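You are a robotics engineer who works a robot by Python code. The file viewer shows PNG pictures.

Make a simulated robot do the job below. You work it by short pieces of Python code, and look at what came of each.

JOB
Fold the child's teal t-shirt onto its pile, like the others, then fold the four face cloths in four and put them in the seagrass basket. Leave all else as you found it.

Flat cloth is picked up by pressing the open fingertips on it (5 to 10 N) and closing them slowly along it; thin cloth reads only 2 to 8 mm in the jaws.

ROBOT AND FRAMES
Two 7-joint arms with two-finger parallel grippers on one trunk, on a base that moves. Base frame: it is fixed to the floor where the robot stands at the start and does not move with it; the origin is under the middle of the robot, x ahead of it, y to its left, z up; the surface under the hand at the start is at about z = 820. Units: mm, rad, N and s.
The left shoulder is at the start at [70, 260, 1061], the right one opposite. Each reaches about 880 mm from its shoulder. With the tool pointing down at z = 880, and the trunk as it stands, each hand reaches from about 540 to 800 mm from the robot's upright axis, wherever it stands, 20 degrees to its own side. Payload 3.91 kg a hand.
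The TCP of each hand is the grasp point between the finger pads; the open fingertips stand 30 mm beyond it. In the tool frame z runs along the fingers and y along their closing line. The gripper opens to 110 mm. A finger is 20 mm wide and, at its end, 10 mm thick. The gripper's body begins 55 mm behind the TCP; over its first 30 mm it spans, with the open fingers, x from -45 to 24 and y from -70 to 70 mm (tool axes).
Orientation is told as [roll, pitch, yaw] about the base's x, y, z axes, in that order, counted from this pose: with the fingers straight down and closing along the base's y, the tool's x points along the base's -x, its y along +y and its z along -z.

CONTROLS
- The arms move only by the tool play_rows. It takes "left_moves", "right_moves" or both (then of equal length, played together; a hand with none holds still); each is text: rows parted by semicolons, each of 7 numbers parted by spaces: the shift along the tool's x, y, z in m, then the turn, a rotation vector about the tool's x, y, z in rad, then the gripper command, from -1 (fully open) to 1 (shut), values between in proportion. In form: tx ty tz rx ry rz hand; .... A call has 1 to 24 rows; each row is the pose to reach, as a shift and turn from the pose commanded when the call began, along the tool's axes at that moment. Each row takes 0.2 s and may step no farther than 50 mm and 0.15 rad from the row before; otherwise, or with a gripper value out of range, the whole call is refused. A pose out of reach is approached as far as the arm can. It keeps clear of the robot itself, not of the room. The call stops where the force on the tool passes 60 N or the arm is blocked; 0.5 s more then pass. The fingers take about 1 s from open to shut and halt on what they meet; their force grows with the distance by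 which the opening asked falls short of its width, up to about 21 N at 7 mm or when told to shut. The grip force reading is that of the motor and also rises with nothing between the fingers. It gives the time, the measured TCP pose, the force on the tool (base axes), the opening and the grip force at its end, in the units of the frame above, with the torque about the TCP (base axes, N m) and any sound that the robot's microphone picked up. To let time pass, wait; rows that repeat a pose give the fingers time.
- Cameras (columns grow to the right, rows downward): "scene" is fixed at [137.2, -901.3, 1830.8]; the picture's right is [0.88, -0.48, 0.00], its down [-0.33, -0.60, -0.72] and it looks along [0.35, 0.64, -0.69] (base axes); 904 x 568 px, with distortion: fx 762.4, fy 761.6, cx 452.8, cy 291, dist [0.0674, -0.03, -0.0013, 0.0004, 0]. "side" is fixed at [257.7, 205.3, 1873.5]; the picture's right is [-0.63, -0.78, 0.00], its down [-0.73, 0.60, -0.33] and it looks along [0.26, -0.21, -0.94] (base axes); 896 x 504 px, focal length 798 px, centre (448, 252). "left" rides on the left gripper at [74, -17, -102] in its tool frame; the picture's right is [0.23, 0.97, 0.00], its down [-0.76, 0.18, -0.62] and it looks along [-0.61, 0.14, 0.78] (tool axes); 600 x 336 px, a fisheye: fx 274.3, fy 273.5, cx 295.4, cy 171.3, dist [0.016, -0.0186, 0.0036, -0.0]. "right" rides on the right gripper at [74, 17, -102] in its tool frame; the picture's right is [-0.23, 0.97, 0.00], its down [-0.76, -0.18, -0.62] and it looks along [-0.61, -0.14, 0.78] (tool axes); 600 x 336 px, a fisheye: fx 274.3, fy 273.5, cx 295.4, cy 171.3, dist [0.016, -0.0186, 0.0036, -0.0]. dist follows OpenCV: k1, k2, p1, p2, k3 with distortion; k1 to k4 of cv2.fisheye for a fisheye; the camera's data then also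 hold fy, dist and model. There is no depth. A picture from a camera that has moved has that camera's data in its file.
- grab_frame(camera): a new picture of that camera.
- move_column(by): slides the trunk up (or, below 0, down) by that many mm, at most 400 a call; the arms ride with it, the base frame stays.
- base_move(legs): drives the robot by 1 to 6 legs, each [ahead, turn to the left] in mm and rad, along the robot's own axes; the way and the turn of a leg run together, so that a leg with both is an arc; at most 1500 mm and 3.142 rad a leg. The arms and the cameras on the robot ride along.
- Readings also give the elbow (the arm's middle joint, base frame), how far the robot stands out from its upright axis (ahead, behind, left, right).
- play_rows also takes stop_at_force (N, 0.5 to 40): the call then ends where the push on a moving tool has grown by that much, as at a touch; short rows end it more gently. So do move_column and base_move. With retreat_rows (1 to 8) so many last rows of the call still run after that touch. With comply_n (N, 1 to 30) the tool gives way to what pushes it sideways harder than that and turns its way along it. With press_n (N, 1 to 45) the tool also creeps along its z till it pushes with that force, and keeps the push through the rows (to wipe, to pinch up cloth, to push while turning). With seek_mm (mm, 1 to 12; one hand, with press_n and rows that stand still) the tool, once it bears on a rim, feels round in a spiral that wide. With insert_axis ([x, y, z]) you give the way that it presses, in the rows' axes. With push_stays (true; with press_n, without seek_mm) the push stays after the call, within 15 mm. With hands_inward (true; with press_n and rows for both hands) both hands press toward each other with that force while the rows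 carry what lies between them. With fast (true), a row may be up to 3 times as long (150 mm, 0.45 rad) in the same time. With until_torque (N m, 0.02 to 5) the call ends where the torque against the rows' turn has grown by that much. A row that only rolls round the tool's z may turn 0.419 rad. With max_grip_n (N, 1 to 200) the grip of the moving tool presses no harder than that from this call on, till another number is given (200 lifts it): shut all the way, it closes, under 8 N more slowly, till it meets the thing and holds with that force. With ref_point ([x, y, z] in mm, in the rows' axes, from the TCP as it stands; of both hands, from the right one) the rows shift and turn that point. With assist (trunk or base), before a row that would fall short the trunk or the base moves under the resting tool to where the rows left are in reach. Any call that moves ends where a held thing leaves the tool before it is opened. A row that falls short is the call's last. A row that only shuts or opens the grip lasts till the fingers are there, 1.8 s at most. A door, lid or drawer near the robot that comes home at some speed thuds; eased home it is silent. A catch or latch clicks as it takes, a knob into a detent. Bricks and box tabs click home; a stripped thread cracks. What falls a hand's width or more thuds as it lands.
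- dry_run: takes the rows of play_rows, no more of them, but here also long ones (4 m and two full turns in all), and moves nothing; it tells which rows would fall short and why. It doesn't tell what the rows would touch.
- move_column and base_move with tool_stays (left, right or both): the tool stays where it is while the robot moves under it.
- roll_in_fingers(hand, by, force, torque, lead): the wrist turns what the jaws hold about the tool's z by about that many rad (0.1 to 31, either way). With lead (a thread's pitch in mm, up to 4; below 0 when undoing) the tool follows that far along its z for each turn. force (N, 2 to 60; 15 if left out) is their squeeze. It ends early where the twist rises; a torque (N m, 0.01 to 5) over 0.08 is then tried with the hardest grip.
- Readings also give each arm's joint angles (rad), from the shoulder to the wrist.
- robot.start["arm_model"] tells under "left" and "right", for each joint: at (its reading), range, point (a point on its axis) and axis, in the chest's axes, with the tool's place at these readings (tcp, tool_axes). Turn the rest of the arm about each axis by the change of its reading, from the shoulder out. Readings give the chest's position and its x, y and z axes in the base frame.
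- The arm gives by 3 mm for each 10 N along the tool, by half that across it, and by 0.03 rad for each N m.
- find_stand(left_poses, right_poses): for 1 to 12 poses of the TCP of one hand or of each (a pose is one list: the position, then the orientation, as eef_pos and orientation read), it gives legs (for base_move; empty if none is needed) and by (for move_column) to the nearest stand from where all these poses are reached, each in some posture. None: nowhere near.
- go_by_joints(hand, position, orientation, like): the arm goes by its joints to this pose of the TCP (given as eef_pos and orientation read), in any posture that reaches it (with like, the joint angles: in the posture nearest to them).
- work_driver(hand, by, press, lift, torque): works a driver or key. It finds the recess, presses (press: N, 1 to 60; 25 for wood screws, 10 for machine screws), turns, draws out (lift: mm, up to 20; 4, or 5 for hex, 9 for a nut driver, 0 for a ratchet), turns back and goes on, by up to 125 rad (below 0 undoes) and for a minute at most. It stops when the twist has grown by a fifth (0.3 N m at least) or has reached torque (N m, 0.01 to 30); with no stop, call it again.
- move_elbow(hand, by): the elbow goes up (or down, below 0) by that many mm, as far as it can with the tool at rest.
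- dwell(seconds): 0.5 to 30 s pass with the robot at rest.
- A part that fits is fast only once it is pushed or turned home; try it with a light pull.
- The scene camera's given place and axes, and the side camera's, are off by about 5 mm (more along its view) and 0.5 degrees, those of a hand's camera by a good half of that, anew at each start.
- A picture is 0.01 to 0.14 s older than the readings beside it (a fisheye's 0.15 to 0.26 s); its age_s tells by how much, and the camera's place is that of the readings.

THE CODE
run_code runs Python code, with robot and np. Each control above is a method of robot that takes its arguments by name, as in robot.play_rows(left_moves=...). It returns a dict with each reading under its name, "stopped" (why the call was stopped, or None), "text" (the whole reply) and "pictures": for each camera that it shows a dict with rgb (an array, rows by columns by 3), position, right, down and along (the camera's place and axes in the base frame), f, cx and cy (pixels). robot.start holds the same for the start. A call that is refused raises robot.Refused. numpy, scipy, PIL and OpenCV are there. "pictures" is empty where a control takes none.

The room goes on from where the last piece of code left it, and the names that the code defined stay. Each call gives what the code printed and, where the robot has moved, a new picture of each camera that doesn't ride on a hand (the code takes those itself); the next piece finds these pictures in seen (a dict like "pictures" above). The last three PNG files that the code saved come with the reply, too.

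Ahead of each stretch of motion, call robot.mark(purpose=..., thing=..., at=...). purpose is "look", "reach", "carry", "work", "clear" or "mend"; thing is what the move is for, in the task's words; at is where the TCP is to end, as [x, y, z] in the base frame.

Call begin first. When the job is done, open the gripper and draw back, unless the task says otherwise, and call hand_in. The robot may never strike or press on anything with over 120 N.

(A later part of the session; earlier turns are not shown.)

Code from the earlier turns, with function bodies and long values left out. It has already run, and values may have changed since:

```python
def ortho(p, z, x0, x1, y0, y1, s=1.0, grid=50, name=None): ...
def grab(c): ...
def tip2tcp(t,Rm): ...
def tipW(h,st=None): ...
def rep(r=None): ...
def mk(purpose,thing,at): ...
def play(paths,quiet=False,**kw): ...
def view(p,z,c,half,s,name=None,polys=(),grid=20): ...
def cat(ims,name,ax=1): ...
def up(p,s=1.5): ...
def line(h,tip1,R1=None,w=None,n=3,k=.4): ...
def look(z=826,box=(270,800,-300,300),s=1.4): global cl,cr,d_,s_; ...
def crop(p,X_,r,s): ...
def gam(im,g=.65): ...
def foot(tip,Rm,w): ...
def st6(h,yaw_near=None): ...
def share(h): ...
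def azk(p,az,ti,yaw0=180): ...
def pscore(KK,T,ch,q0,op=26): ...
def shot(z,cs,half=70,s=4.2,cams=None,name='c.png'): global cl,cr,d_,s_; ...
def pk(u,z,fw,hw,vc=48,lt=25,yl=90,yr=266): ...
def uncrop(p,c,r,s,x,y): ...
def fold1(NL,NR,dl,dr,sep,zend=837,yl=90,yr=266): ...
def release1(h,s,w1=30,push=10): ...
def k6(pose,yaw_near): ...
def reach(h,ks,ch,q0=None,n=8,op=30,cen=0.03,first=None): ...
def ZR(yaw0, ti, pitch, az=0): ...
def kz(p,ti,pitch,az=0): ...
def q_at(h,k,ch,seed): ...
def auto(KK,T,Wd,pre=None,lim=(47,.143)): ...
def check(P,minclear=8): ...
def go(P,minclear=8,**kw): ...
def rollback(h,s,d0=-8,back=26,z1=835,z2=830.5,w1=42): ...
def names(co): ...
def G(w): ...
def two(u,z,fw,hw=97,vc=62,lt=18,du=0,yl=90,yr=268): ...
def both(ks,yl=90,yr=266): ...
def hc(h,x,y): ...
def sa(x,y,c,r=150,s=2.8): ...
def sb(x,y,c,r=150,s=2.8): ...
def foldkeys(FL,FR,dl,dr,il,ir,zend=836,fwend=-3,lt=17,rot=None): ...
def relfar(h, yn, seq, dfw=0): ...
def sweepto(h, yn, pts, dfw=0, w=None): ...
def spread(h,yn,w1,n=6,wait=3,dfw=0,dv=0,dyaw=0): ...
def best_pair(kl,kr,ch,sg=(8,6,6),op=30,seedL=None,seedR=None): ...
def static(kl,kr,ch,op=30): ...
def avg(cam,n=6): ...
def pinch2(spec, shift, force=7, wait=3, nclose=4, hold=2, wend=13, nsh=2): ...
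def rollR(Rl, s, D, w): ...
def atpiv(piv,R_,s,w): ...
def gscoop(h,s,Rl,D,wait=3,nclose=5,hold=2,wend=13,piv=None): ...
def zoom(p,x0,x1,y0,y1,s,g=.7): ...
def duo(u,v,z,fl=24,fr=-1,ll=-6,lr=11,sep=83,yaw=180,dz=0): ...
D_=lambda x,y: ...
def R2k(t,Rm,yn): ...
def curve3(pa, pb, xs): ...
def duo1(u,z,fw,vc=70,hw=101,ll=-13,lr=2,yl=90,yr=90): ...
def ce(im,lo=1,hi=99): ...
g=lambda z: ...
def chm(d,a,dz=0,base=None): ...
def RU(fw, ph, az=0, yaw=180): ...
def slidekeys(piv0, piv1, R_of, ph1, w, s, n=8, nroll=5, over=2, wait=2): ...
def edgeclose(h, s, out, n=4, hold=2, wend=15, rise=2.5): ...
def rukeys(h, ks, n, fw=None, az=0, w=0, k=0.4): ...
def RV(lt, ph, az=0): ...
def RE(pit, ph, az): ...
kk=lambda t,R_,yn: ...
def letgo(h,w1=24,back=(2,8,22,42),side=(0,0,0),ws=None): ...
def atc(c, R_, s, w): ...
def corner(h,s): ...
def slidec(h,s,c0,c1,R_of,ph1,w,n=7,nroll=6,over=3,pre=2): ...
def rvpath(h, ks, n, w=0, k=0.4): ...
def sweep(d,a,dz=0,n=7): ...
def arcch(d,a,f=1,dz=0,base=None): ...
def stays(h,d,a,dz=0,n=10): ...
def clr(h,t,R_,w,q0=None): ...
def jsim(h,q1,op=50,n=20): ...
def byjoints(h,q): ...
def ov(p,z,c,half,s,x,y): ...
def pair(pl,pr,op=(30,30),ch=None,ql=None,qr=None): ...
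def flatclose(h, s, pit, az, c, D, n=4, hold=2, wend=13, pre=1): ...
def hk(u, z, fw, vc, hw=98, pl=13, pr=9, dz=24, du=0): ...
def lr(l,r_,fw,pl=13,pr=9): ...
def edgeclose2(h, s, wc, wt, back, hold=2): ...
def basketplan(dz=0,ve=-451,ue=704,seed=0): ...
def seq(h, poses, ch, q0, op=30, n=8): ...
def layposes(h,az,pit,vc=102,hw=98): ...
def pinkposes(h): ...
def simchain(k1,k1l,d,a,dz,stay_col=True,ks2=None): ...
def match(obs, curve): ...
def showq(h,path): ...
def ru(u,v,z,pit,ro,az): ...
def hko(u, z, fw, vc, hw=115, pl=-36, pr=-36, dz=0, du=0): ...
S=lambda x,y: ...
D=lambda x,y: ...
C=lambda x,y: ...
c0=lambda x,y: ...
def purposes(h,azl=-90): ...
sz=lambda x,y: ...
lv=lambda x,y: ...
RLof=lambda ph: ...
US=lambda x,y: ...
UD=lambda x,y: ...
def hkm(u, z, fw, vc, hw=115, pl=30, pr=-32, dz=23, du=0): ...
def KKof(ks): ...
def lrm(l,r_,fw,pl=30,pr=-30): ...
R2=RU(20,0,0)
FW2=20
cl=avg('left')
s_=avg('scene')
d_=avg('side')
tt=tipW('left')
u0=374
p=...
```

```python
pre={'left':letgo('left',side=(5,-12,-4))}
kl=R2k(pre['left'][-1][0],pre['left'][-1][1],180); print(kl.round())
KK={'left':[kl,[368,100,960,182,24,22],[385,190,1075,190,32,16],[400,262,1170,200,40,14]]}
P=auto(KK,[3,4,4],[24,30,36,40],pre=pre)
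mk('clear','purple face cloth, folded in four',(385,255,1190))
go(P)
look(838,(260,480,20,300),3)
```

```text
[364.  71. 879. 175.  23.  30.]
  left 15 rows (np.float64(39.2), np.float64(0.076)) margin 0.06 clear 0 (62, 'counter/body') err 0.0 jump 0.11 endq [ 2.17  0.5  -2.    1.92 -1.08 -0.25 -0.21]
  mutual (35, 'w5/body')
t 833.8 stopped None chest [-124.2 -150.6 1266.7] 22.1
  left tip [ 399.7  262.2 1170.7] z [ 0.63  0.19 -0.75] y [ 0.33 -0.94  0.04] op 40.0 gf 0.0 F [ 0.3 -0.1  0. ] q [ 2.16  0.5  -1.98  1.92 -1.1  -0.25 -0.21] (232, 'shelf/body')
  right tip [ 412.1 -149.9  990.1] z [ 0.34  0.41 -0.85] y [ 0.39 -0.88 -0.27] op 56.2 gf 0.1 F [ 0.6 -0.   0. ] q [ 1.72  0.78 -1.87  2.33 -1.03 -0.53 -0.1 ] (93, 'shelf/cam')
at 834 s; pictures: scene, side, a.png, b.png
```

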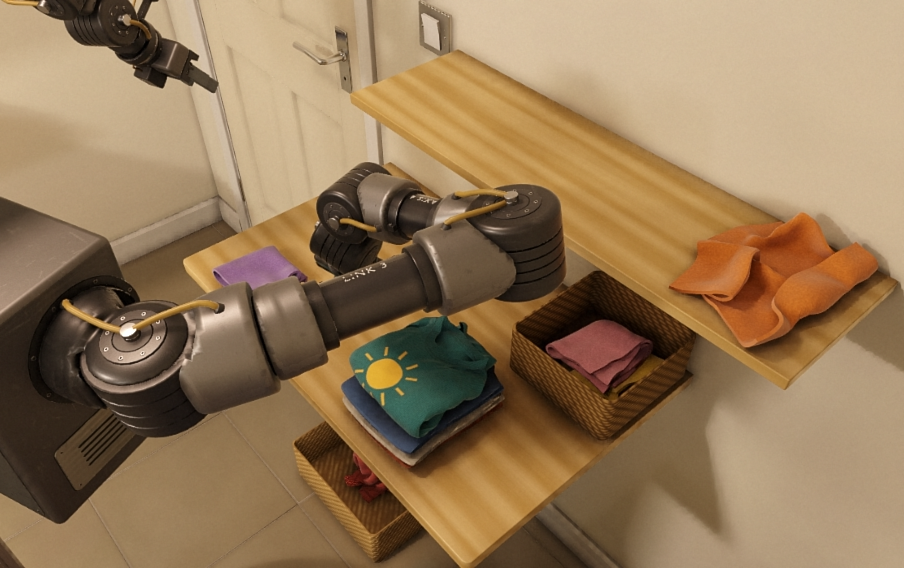

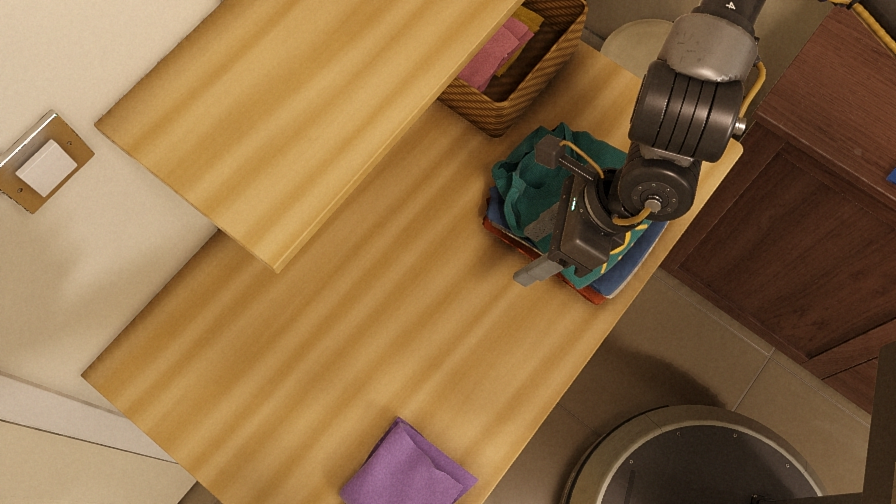

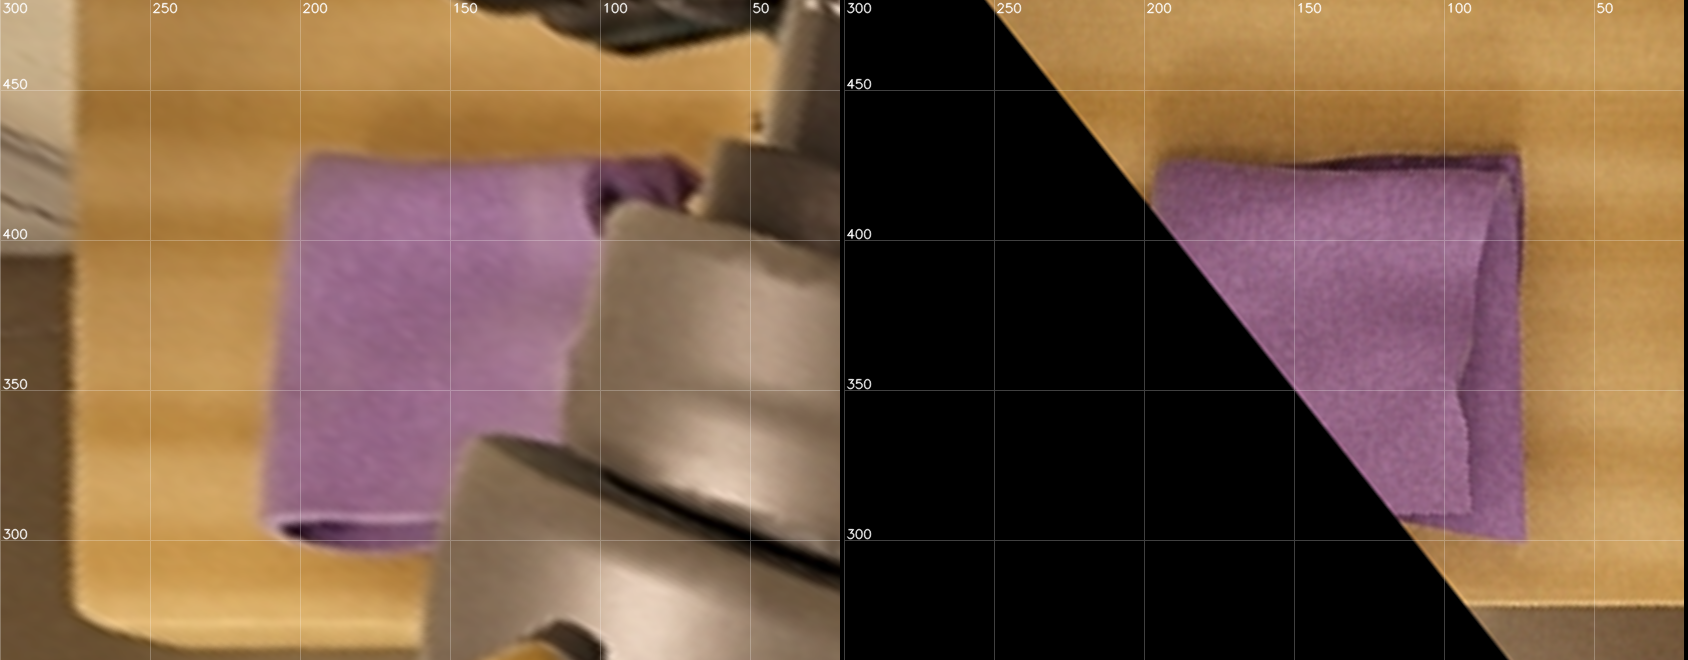

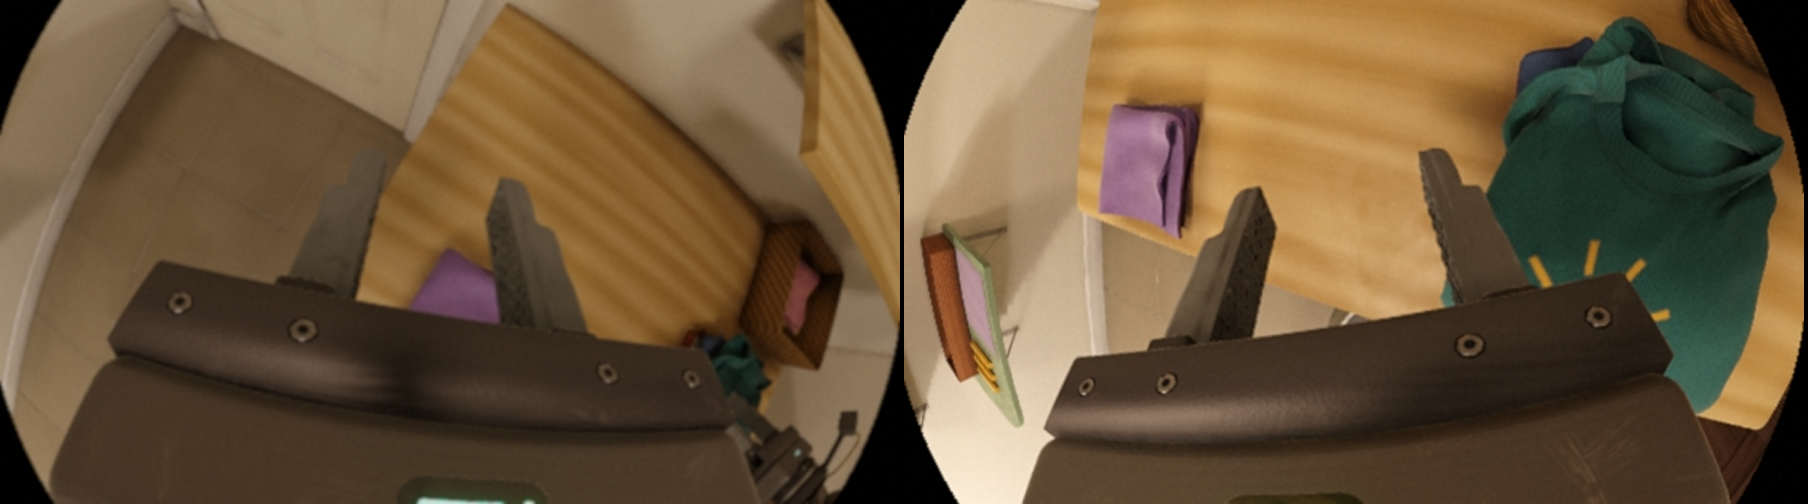

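```python
VC=134; UC=336
RC=RV(39,0,-2); tC=atc([UC,VC,840],RC,1,60)
KK={'right':[st6('right',200),[375,-50,968,228,14,32],[325,70,918,256,4,37],list(R2k(tC+[0,-6,22],RC,270))]}
P=auto(KK,[3,4,4],[56,59,60,60])
mk('reach','purple face cloth, folded in four',tip2tcp(tC,RC))
go(P)
cr=avg('right')
cat([gam(view(cr,836,(345,140),85,5,polys=foot(tC,RC,60)),.7),gam(up(cr),.7)],'c.png')
```

```text
right 12 rows (np.float64(37.0), np.float64(0.132)) margin 0.21 clear 6 (83, 'shelf/elbow') err 0.0 jump 0.15 endq [ 1.35  0.16 -1.88  1.68 -0.55 -0.42 -1.45]
  mutual (165, 'body/cam')
t 836.8 stopped None chest [-124.  -150.5 1267.4] 22.1
  left tip [ 400.   262.  1170.2] z [ 0.63  0.19 -0.75] y [ 0.33 -0.94  0.04] op 40.0 gf 0.1 F [-0.1  0.1 -0.1] q [ 2.17  0.49 -2.    1.92 -1.09 -0.25 -0.2 ] (232, 'shelf/body')
  right tip [305.1 136.3 868.5] z [ 0.02  0.63 -0.78] y [ 1.   -0.04 -0.01] op 59.1 gf 0.1 F [ 0.8  0.4 -0.2] q [ 1.35  0.16 -1.88  1.68 -0.55 -0.42 -1.45] (92, 'counter/body')
at 837 s; pictures: scene, side, c.png
```

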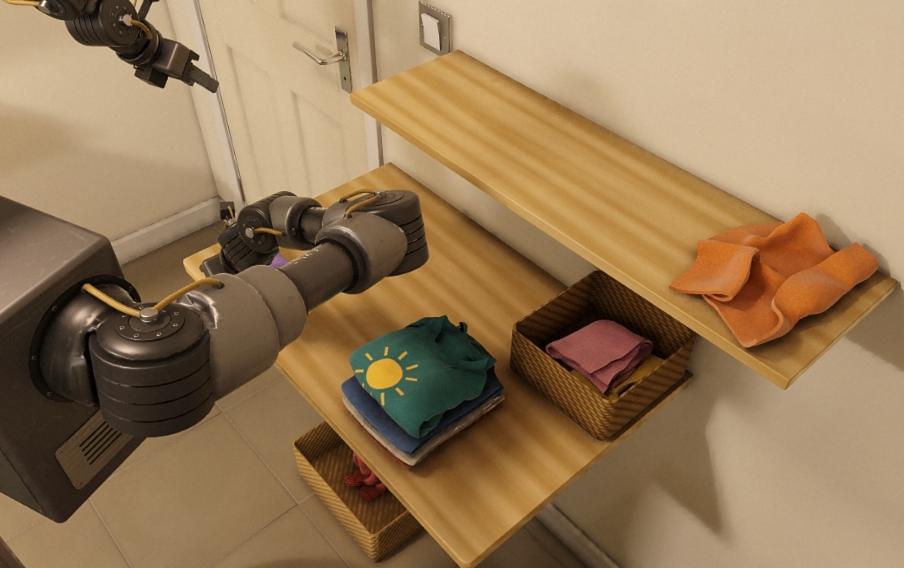

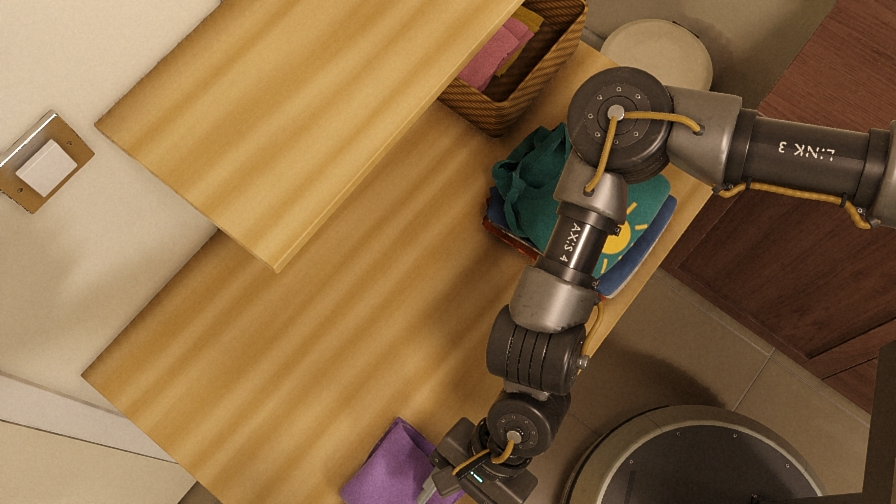

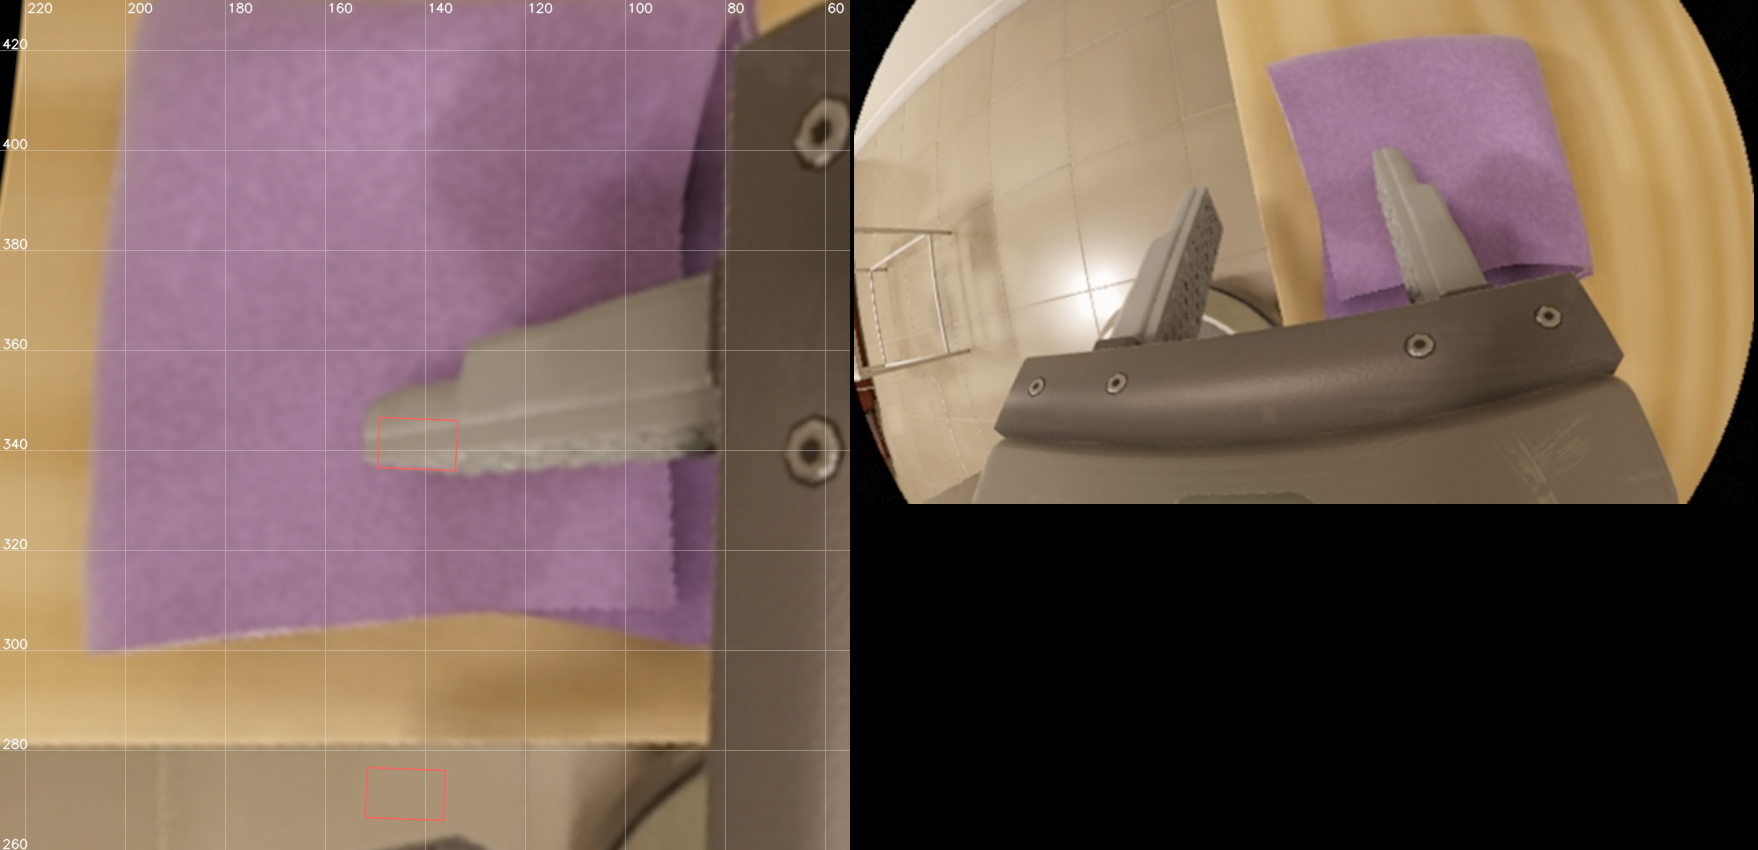

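```python
import inspect
print(rep() if callable(rep) else rep)
```

```text
t 836.8 stopped None chest [-124.  -150.5 1267.4] 22.1
  left tip [ 400.   262.  1170.2] z [ 0.63  0.19 -0.75] y [ 0.33 -0.94  0.04] op 40.0 gf 0.1 F [-0.1  0.1 -0.1] q [ 2.17  0.49 -2.    1.92 -1.09 -0.25 -0.2 ] (232, 'shelf/body')
  right tip [305.1 136.3 868.5] z [ 0.02  0.63 -0.78] y [ 1.   -0.04 -0.01] op 59.1 gf 0.1 F [ 0.8  0.4 -0.2] q [ 1.35  0.16 -1.88  1.68 -0.55 -0.42 -1.45] (92, 'counter/body')
None
at 837 s; pictures: none, as the robot has not moved
```

```python
s_,d_,cl,cr=avg('scene'),avg('side'),grab('left'),avg('right')
t_=atc([UC,VC,834],RC,1,60)
cat([view(d_,832,(360,135),110,3.2,polys=foot(t_,RC,60)),view(cr,832,(360,135),110,3.2,polys=foot(t_,RC,60))],'a.png')
cat([up(cr),up(cl)],'b.png')
cat([s_['rgb'],d_['rgb']],'c.png')
```

```text
at 837 s; pictures: a.png, b.png, c.png
```

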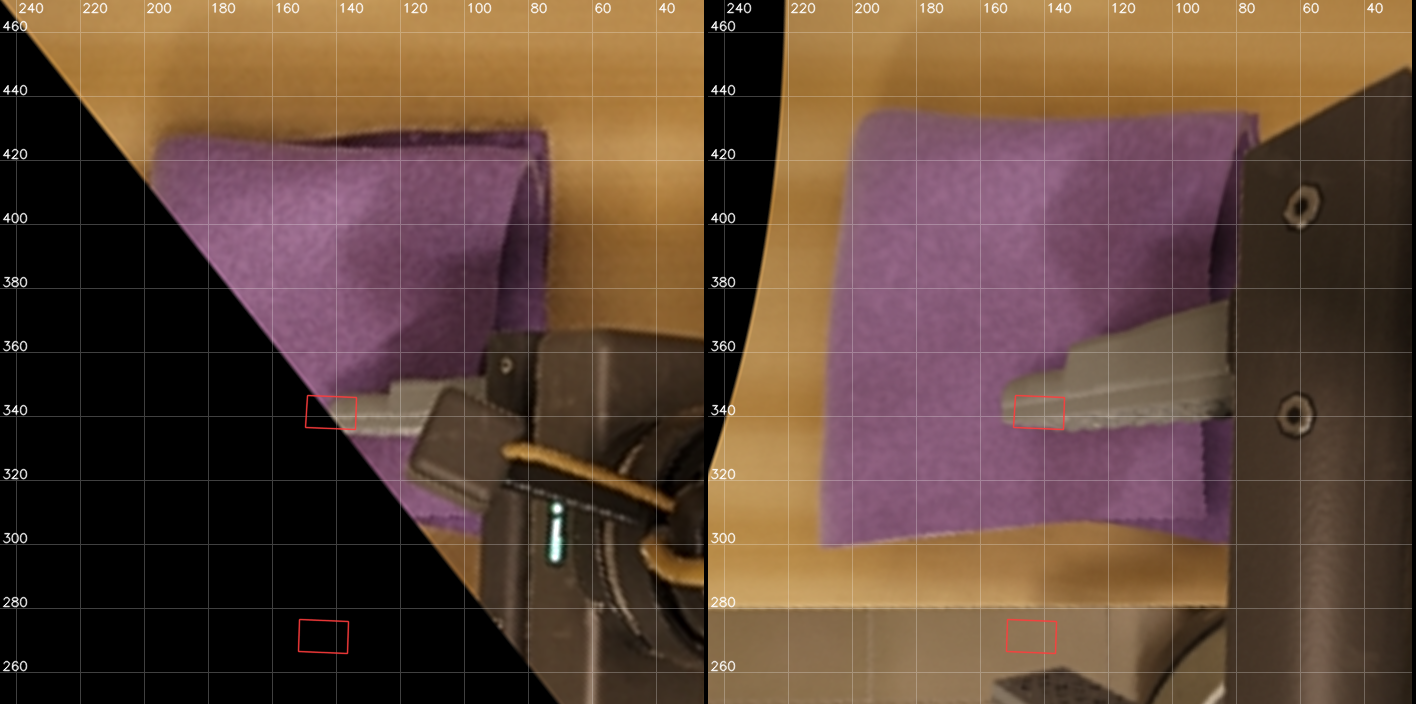

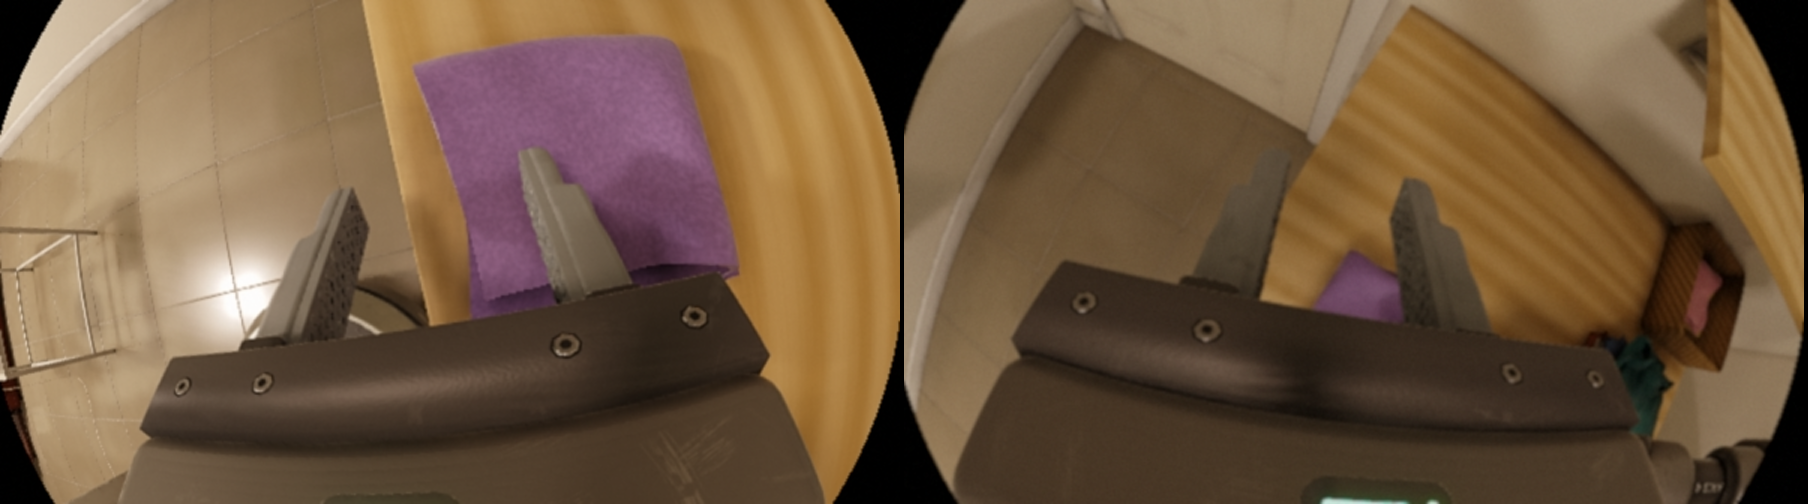

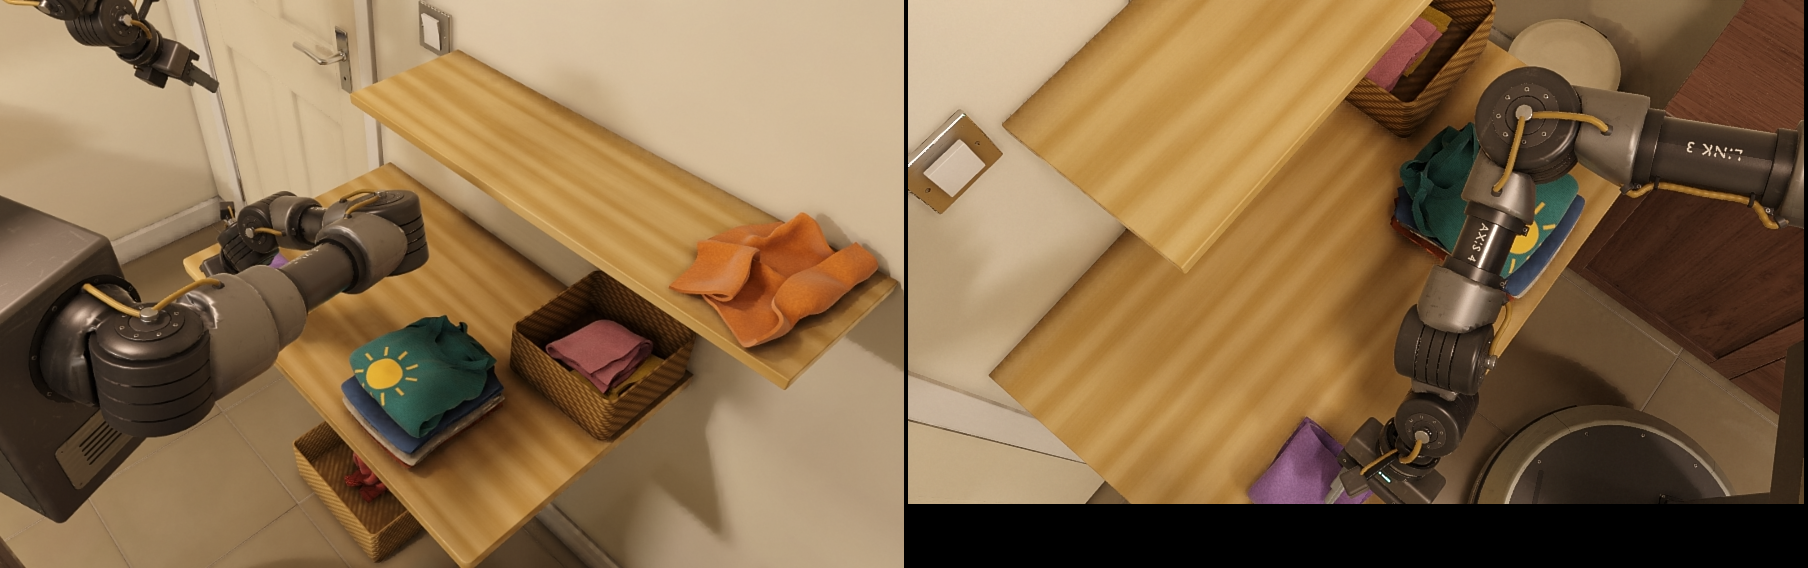

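```python
UC,VC=337,135
mk('reach','purple face cloth',atc([284,VC,831.5],RV(39,52,-2),1,60))
r=go({'right':line('right',atc([UC,VC,839],RC,1,60),RC,60,n=2)})
p=slidec('right',+1,[UC,VC,834],[284,VC,831.5],lambda ph:RV(39,ph,-2),52,60,n=5,nroll=7,over=3,pre=1)
for t,Rm,w in p: print((t-Rm[:,1]*w/2).round(0),(t+Rm[:,1]*w/2).round(0))
r=go({'right':p},press_n=3)
print(corner('right',1))
s_,d_,cr=grab('scene'),grab('side'),grab('right')
cat([up(cr),gam(crop(s_,(300,135,830),70,3.6))],'a.png')
```

```text
right 2 rows (np.float64(12.2), np.float64(0.004)) margin 0.54 clear 1 (68, 'counter/body') err 0.0 jump 0.04 endq [ 1.31  0.14 -1.9   1.61 -0.5  -0.41 -1.5 ]
  mutual (184, 'body/cam')
t 837.7 stopped None chest [-124.2 -150.6 1267.4] 22.1
  left tip [ 399.8  261.9 1170.3] z [ 0.63  0.19 -0.75] y [ 0.33 -0.94  0.04] op 40.0 gf 0.1 F [ 0.2 -0.1 -0.2] q [ 2.17  0.49 -2.    1.92 -1.09 -0.25 -0.2 ] (232, 'shelf/body')
  right tip [307.2 143.7 845.3] z [ 0.03  0.63 -0.78] y [ 1.   -0.03  0.01] op 59.1 gf 0.0 F [0.7 0.3 0.1] q [ 1.31  0.14 -1.9   1.61 -0.51 -0.42 -1.5 ] (69, 'counter/body')
[277. 145. 840.] [337. 143. 840.]
[277. 145. 840.] [337. 143. 840.]
[269. 145. 840.] [329. 143. 840.]
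[257. 145. 839.] [317. 143. 839.]
[244. 145. 831.] [303. 143. 839.]
[233. 145. 823.] [291. 143. 838.]
[226. 145. 815.] [282. 143. 837.]
[229. 145. 807.] [281. 143. 837.]
[233. 145. 800.] [280. 143. 837.]
[237. 144. 794.] [280. 143. 836.]
[242. 144. 788.] [279. 143. 835.]
  right 11 rows (np.float64(17.4), np.float64(0.13)) margin 0.15 clear 10 (56, 'counter/body') err 0.0 jump 0.19 endq [ 1.2  -0.25 -2.31  1.61 -0.41 -1.43 -1.67]
  mutual (199, 'body/cam')
t 840.3 stopped None chest [-124.8 -150.1 1267.4] 22.1
  left tip [ 399.2  262.5 1170.4] z [ 0.63  0.19 -0.75] y [ 0.33 -0.94  0.04] op 40.0 gf 0.0 F [-0.1  0.  -0.1] q [ 2.17  0.49 -2.    1.92 -1.09 -0.25 -0.2 ] (232, 'shelf/body')
  right tip [260.4 144.7 812.6] z [ 0.63  0.61 -0.48] y [ 0.62 -0.02  0.79] op 59.9 gf 1.1 F [ 1.5 -0.4  2.9] q [ 1.22 -0.26 -2.32  1.61 -0.44 -1.43 -1.63] (56, 'counter/body')
[283.59 136.09 832.17]
at 840 s; pictures: scene, side, a.png
```

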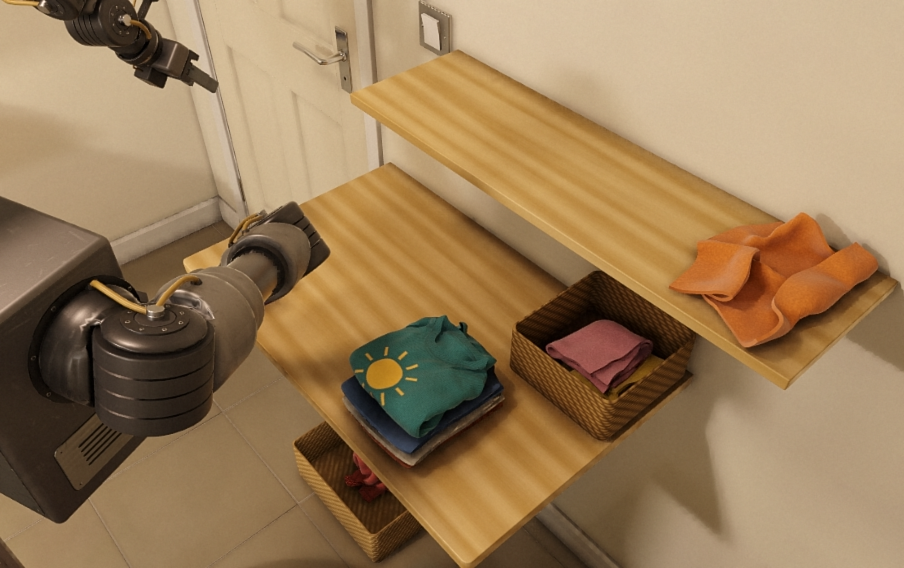

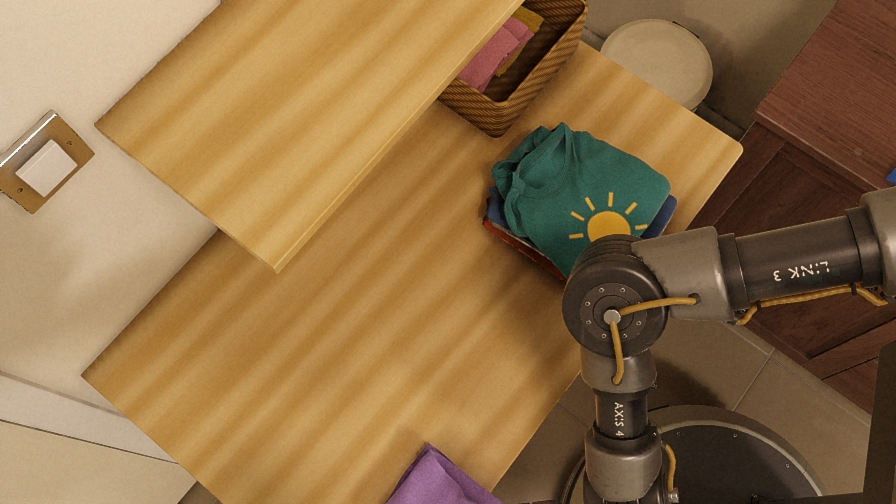

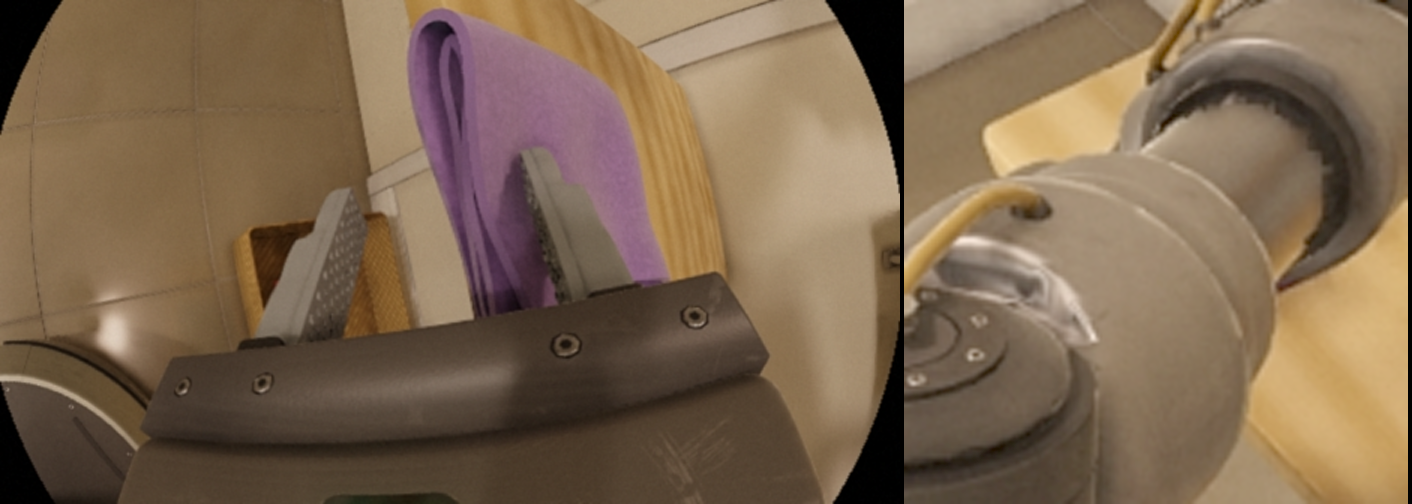

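```python
r=play({'right':edgeclose2('right',+1,28,11,6)})
s_,d_,cr=avg('scene'),avg('side'),grab('right')
cat([up(cr),gam(crop(s_,(690,-430,870),80,4)),gam(crop(d_,(640,-430,880),80,4))],'a.png')
KB,TB=basketplan(dz=40,ve=-444,ue=700)
```

```text
t 842.1 stopped None chest [-124.1 -150.6 1267.4] 22.1
  left tip [ 399.8  261.9 1170.3] z [ 0.63  0.19 -0.75] y [ 0.33 -0.94  0.04] op 40.0 gf 0.0 F [ 0.2 -0.2 -0.2] q [ 2.17  0.49 -2.    1.92 -1.09 -0.25 -0.2 ] (232, 'shelf/body')
  right tip [271.6 140.2 834.7] z [ 0.63  0.61 -0.47] y [ 0.62 -0.03  0.79] op 10.1 gf 19.4 F [1.2 0.8 2.2] q [ 1.24 -0.2  -2.25  1.68 -0.47 -1.44 -1.65] (59, 'counter/body')
score -0.008 [[0.44 0.18]]
right [[272, 140, 835, 287, 53, 52], [290, 136, 875, 282, 46, 47], [373, 113, 937, 261, 36, 39], [481, 28, 962, 235, 18, 47], [572, -77, 953, 202, 37, 51], [644, -199, 956, 181, 53, 45], [680, -322, 966, 173, 58, 40], [688, -365, 955, 168, 53, 30], [694, -388, 938, 172, 48, 22], [700, -404, 924, 175, 45, 13], [701, -420, 908, 178, 42, 8], [696, -443, 900, 181, 41, -2]] endq [ 0.59  0.88 -0.34  1.37 -0.89 -0.84 -1.65]
at 842 s; pictures: scene, side
```

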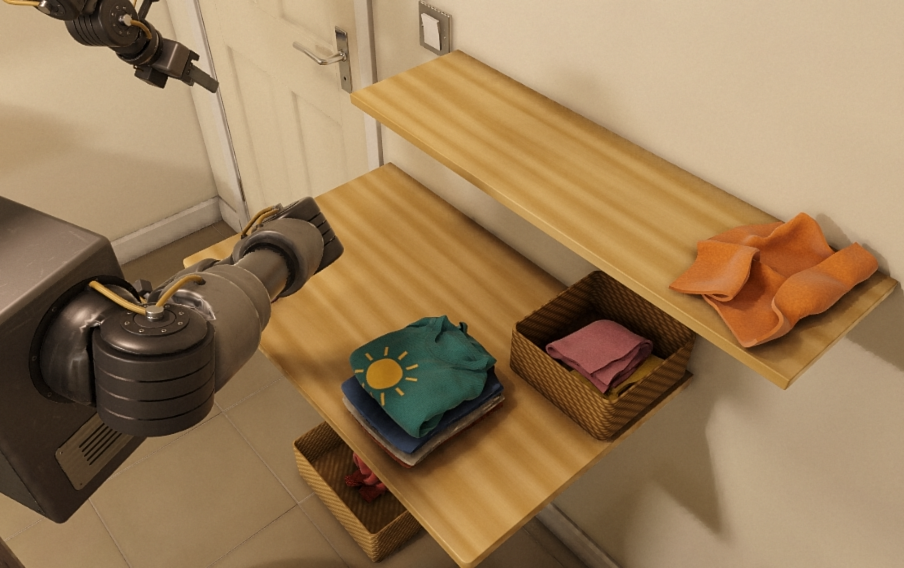

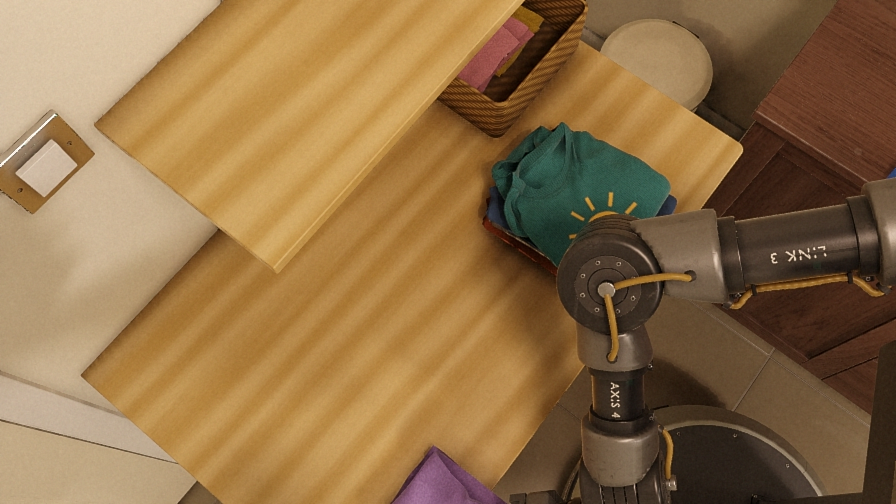

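```python
cat([up(cr),gam(crop(s_,(690,-430,870),80,4)),gam(crop(d_,(640,-430,880),80,4))],'b.png')
P=auto({'right':KB[:8]},TB[:7],[0]*8); check(P)
```

```text
right 27 rows (np.float64(45.9), np.float64(0.121)) margin 0.23 clear 26 (20, 'shelf/w6') err 0.0 jump 0.27 endq [ 0.42  0.85 -0.13  1.56 -0.78 -0.57 -1.39]
  mutual (129, 'body/cam')
at 842 s; pictures: none, as the robot has not moved
```

```python
import os,time
print(os.getcwd(),[(f,os.path.getsize(f),time.time()-os.path.getmtime(f)) for f in os.listdir('.') if f.endswith('.png')][:12])
im=cat([up(cr),gam(crop(s_,(690,-430,870),80,4)),gam(crop(d_,(640,-430,880),80,4))],None); print(im.shape,im.dtype)
cat([up(cr)],'a.png'); cat([gam(crop(s_,(690,-430,870),80,4)),gam(crop(d_,(640,-430,880),80,4))],'b.png')
```

```text
/workdir/runs/start0 [('o3.png', 874948, 16529.337126255035), ('r.png', 691896, 16561.425137758255), ('t.png', 737470, 16435.1171374321), ('a.png', 1179088, 21.212448120117188), ('c.png', 1196860, 62.29645299911499), ('scene.png', 2006466, 16561.98515200615), ('o4.png', 404334, 16435.449149370193), ('o1.png', 1039419, 16530.3491563797), ('l.png', 560604, 16561.721160888672), ('t2.png', 946068, 16434.67315840721), ('o2.png', 1309004, 16529.86516547203), ('side.png', 2031654, 16536.781168699265)]
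(640, 2192, 3) uint8
at 842 s; pictures: a.png, b.png
```

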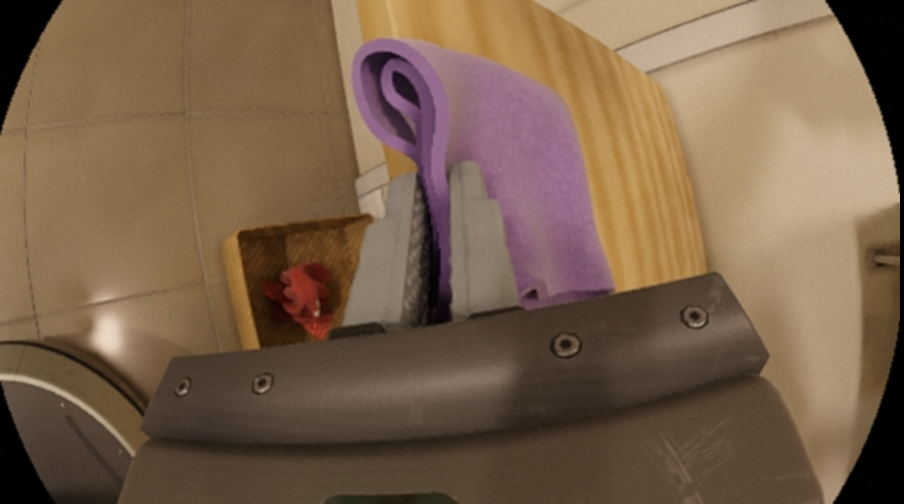

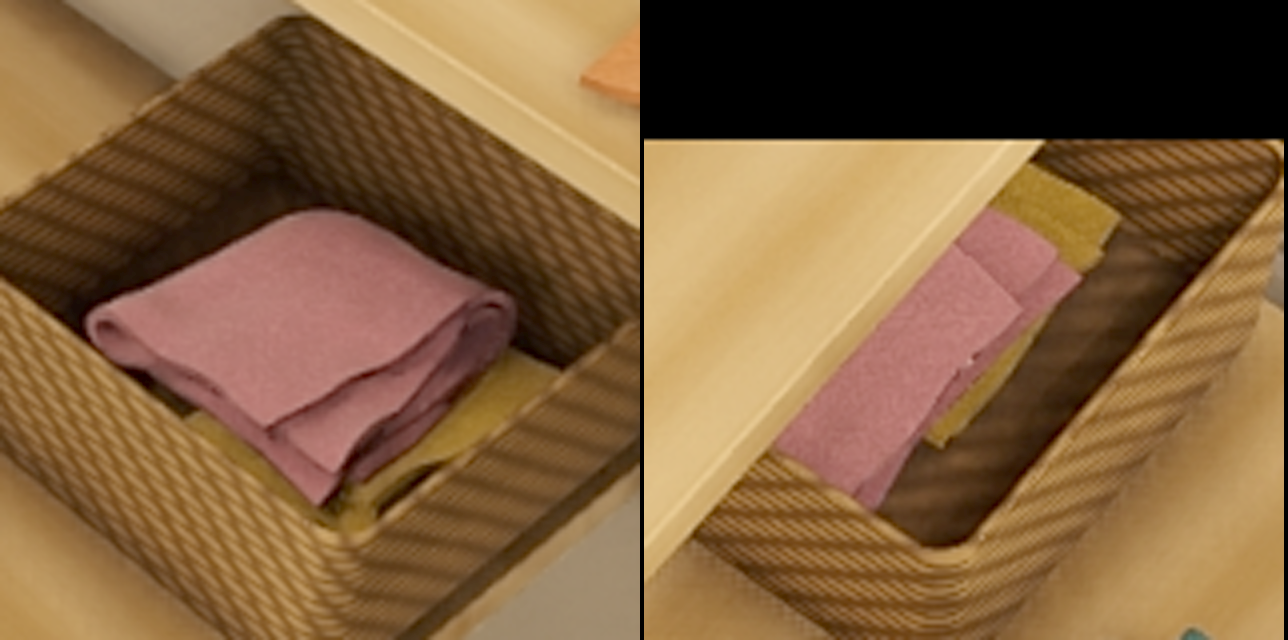

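```python
mk('carry','purple face cloth',KB[-1][:3])
r=go(P)
s_,d_,cr=avg('scene'),avg('side'),grab('right')
cat([up(cr)],'a.png'); cat([gam(crop(s_,(690,-400,890),90,4)),gam(crop(d_,(640,-400,890),90,4))],'b.png')
```

```text
right 27 rows (np.float64(45.9), np.float64(0.121)) margin 0.23 clear 26 (20, 'shelf/w6') err 0.0 jump 0.27 endq [ 0.42  0.85 -0.13  1.56 -0.78 -0.57 -1.39]
  mutual (129, 'body/cam')
t 849.0 stopped None chest [-124.1 -150.6 1266.8] 22.1
  left tip [ 399.9  262.  1170.2] z [ 0.63  0.19 -0.75] y [ 0.33 -0.94  0.04] op 40.0 gf 0.0 F [-0.2  0.1 -0.1] q [ 2.17  0.49 -2.    1.92 -1.09 -0.25 -0.2 ] (232, 'shelf/body')
  right tip [ 686.8 -366.9  954.3] z [ 0.75  0.33 -0.57] y [ 0.02 -0.88 -0.48] op 9.9 gf 19.8 F [0.3 0.2 0.2] q [ 0.42  0.87 -0.15  1.56 -0.77 -0.56 -1.36] (20, 'shelf/w6')
at 849 s; pictures: scene, side, a.png, b.png
```

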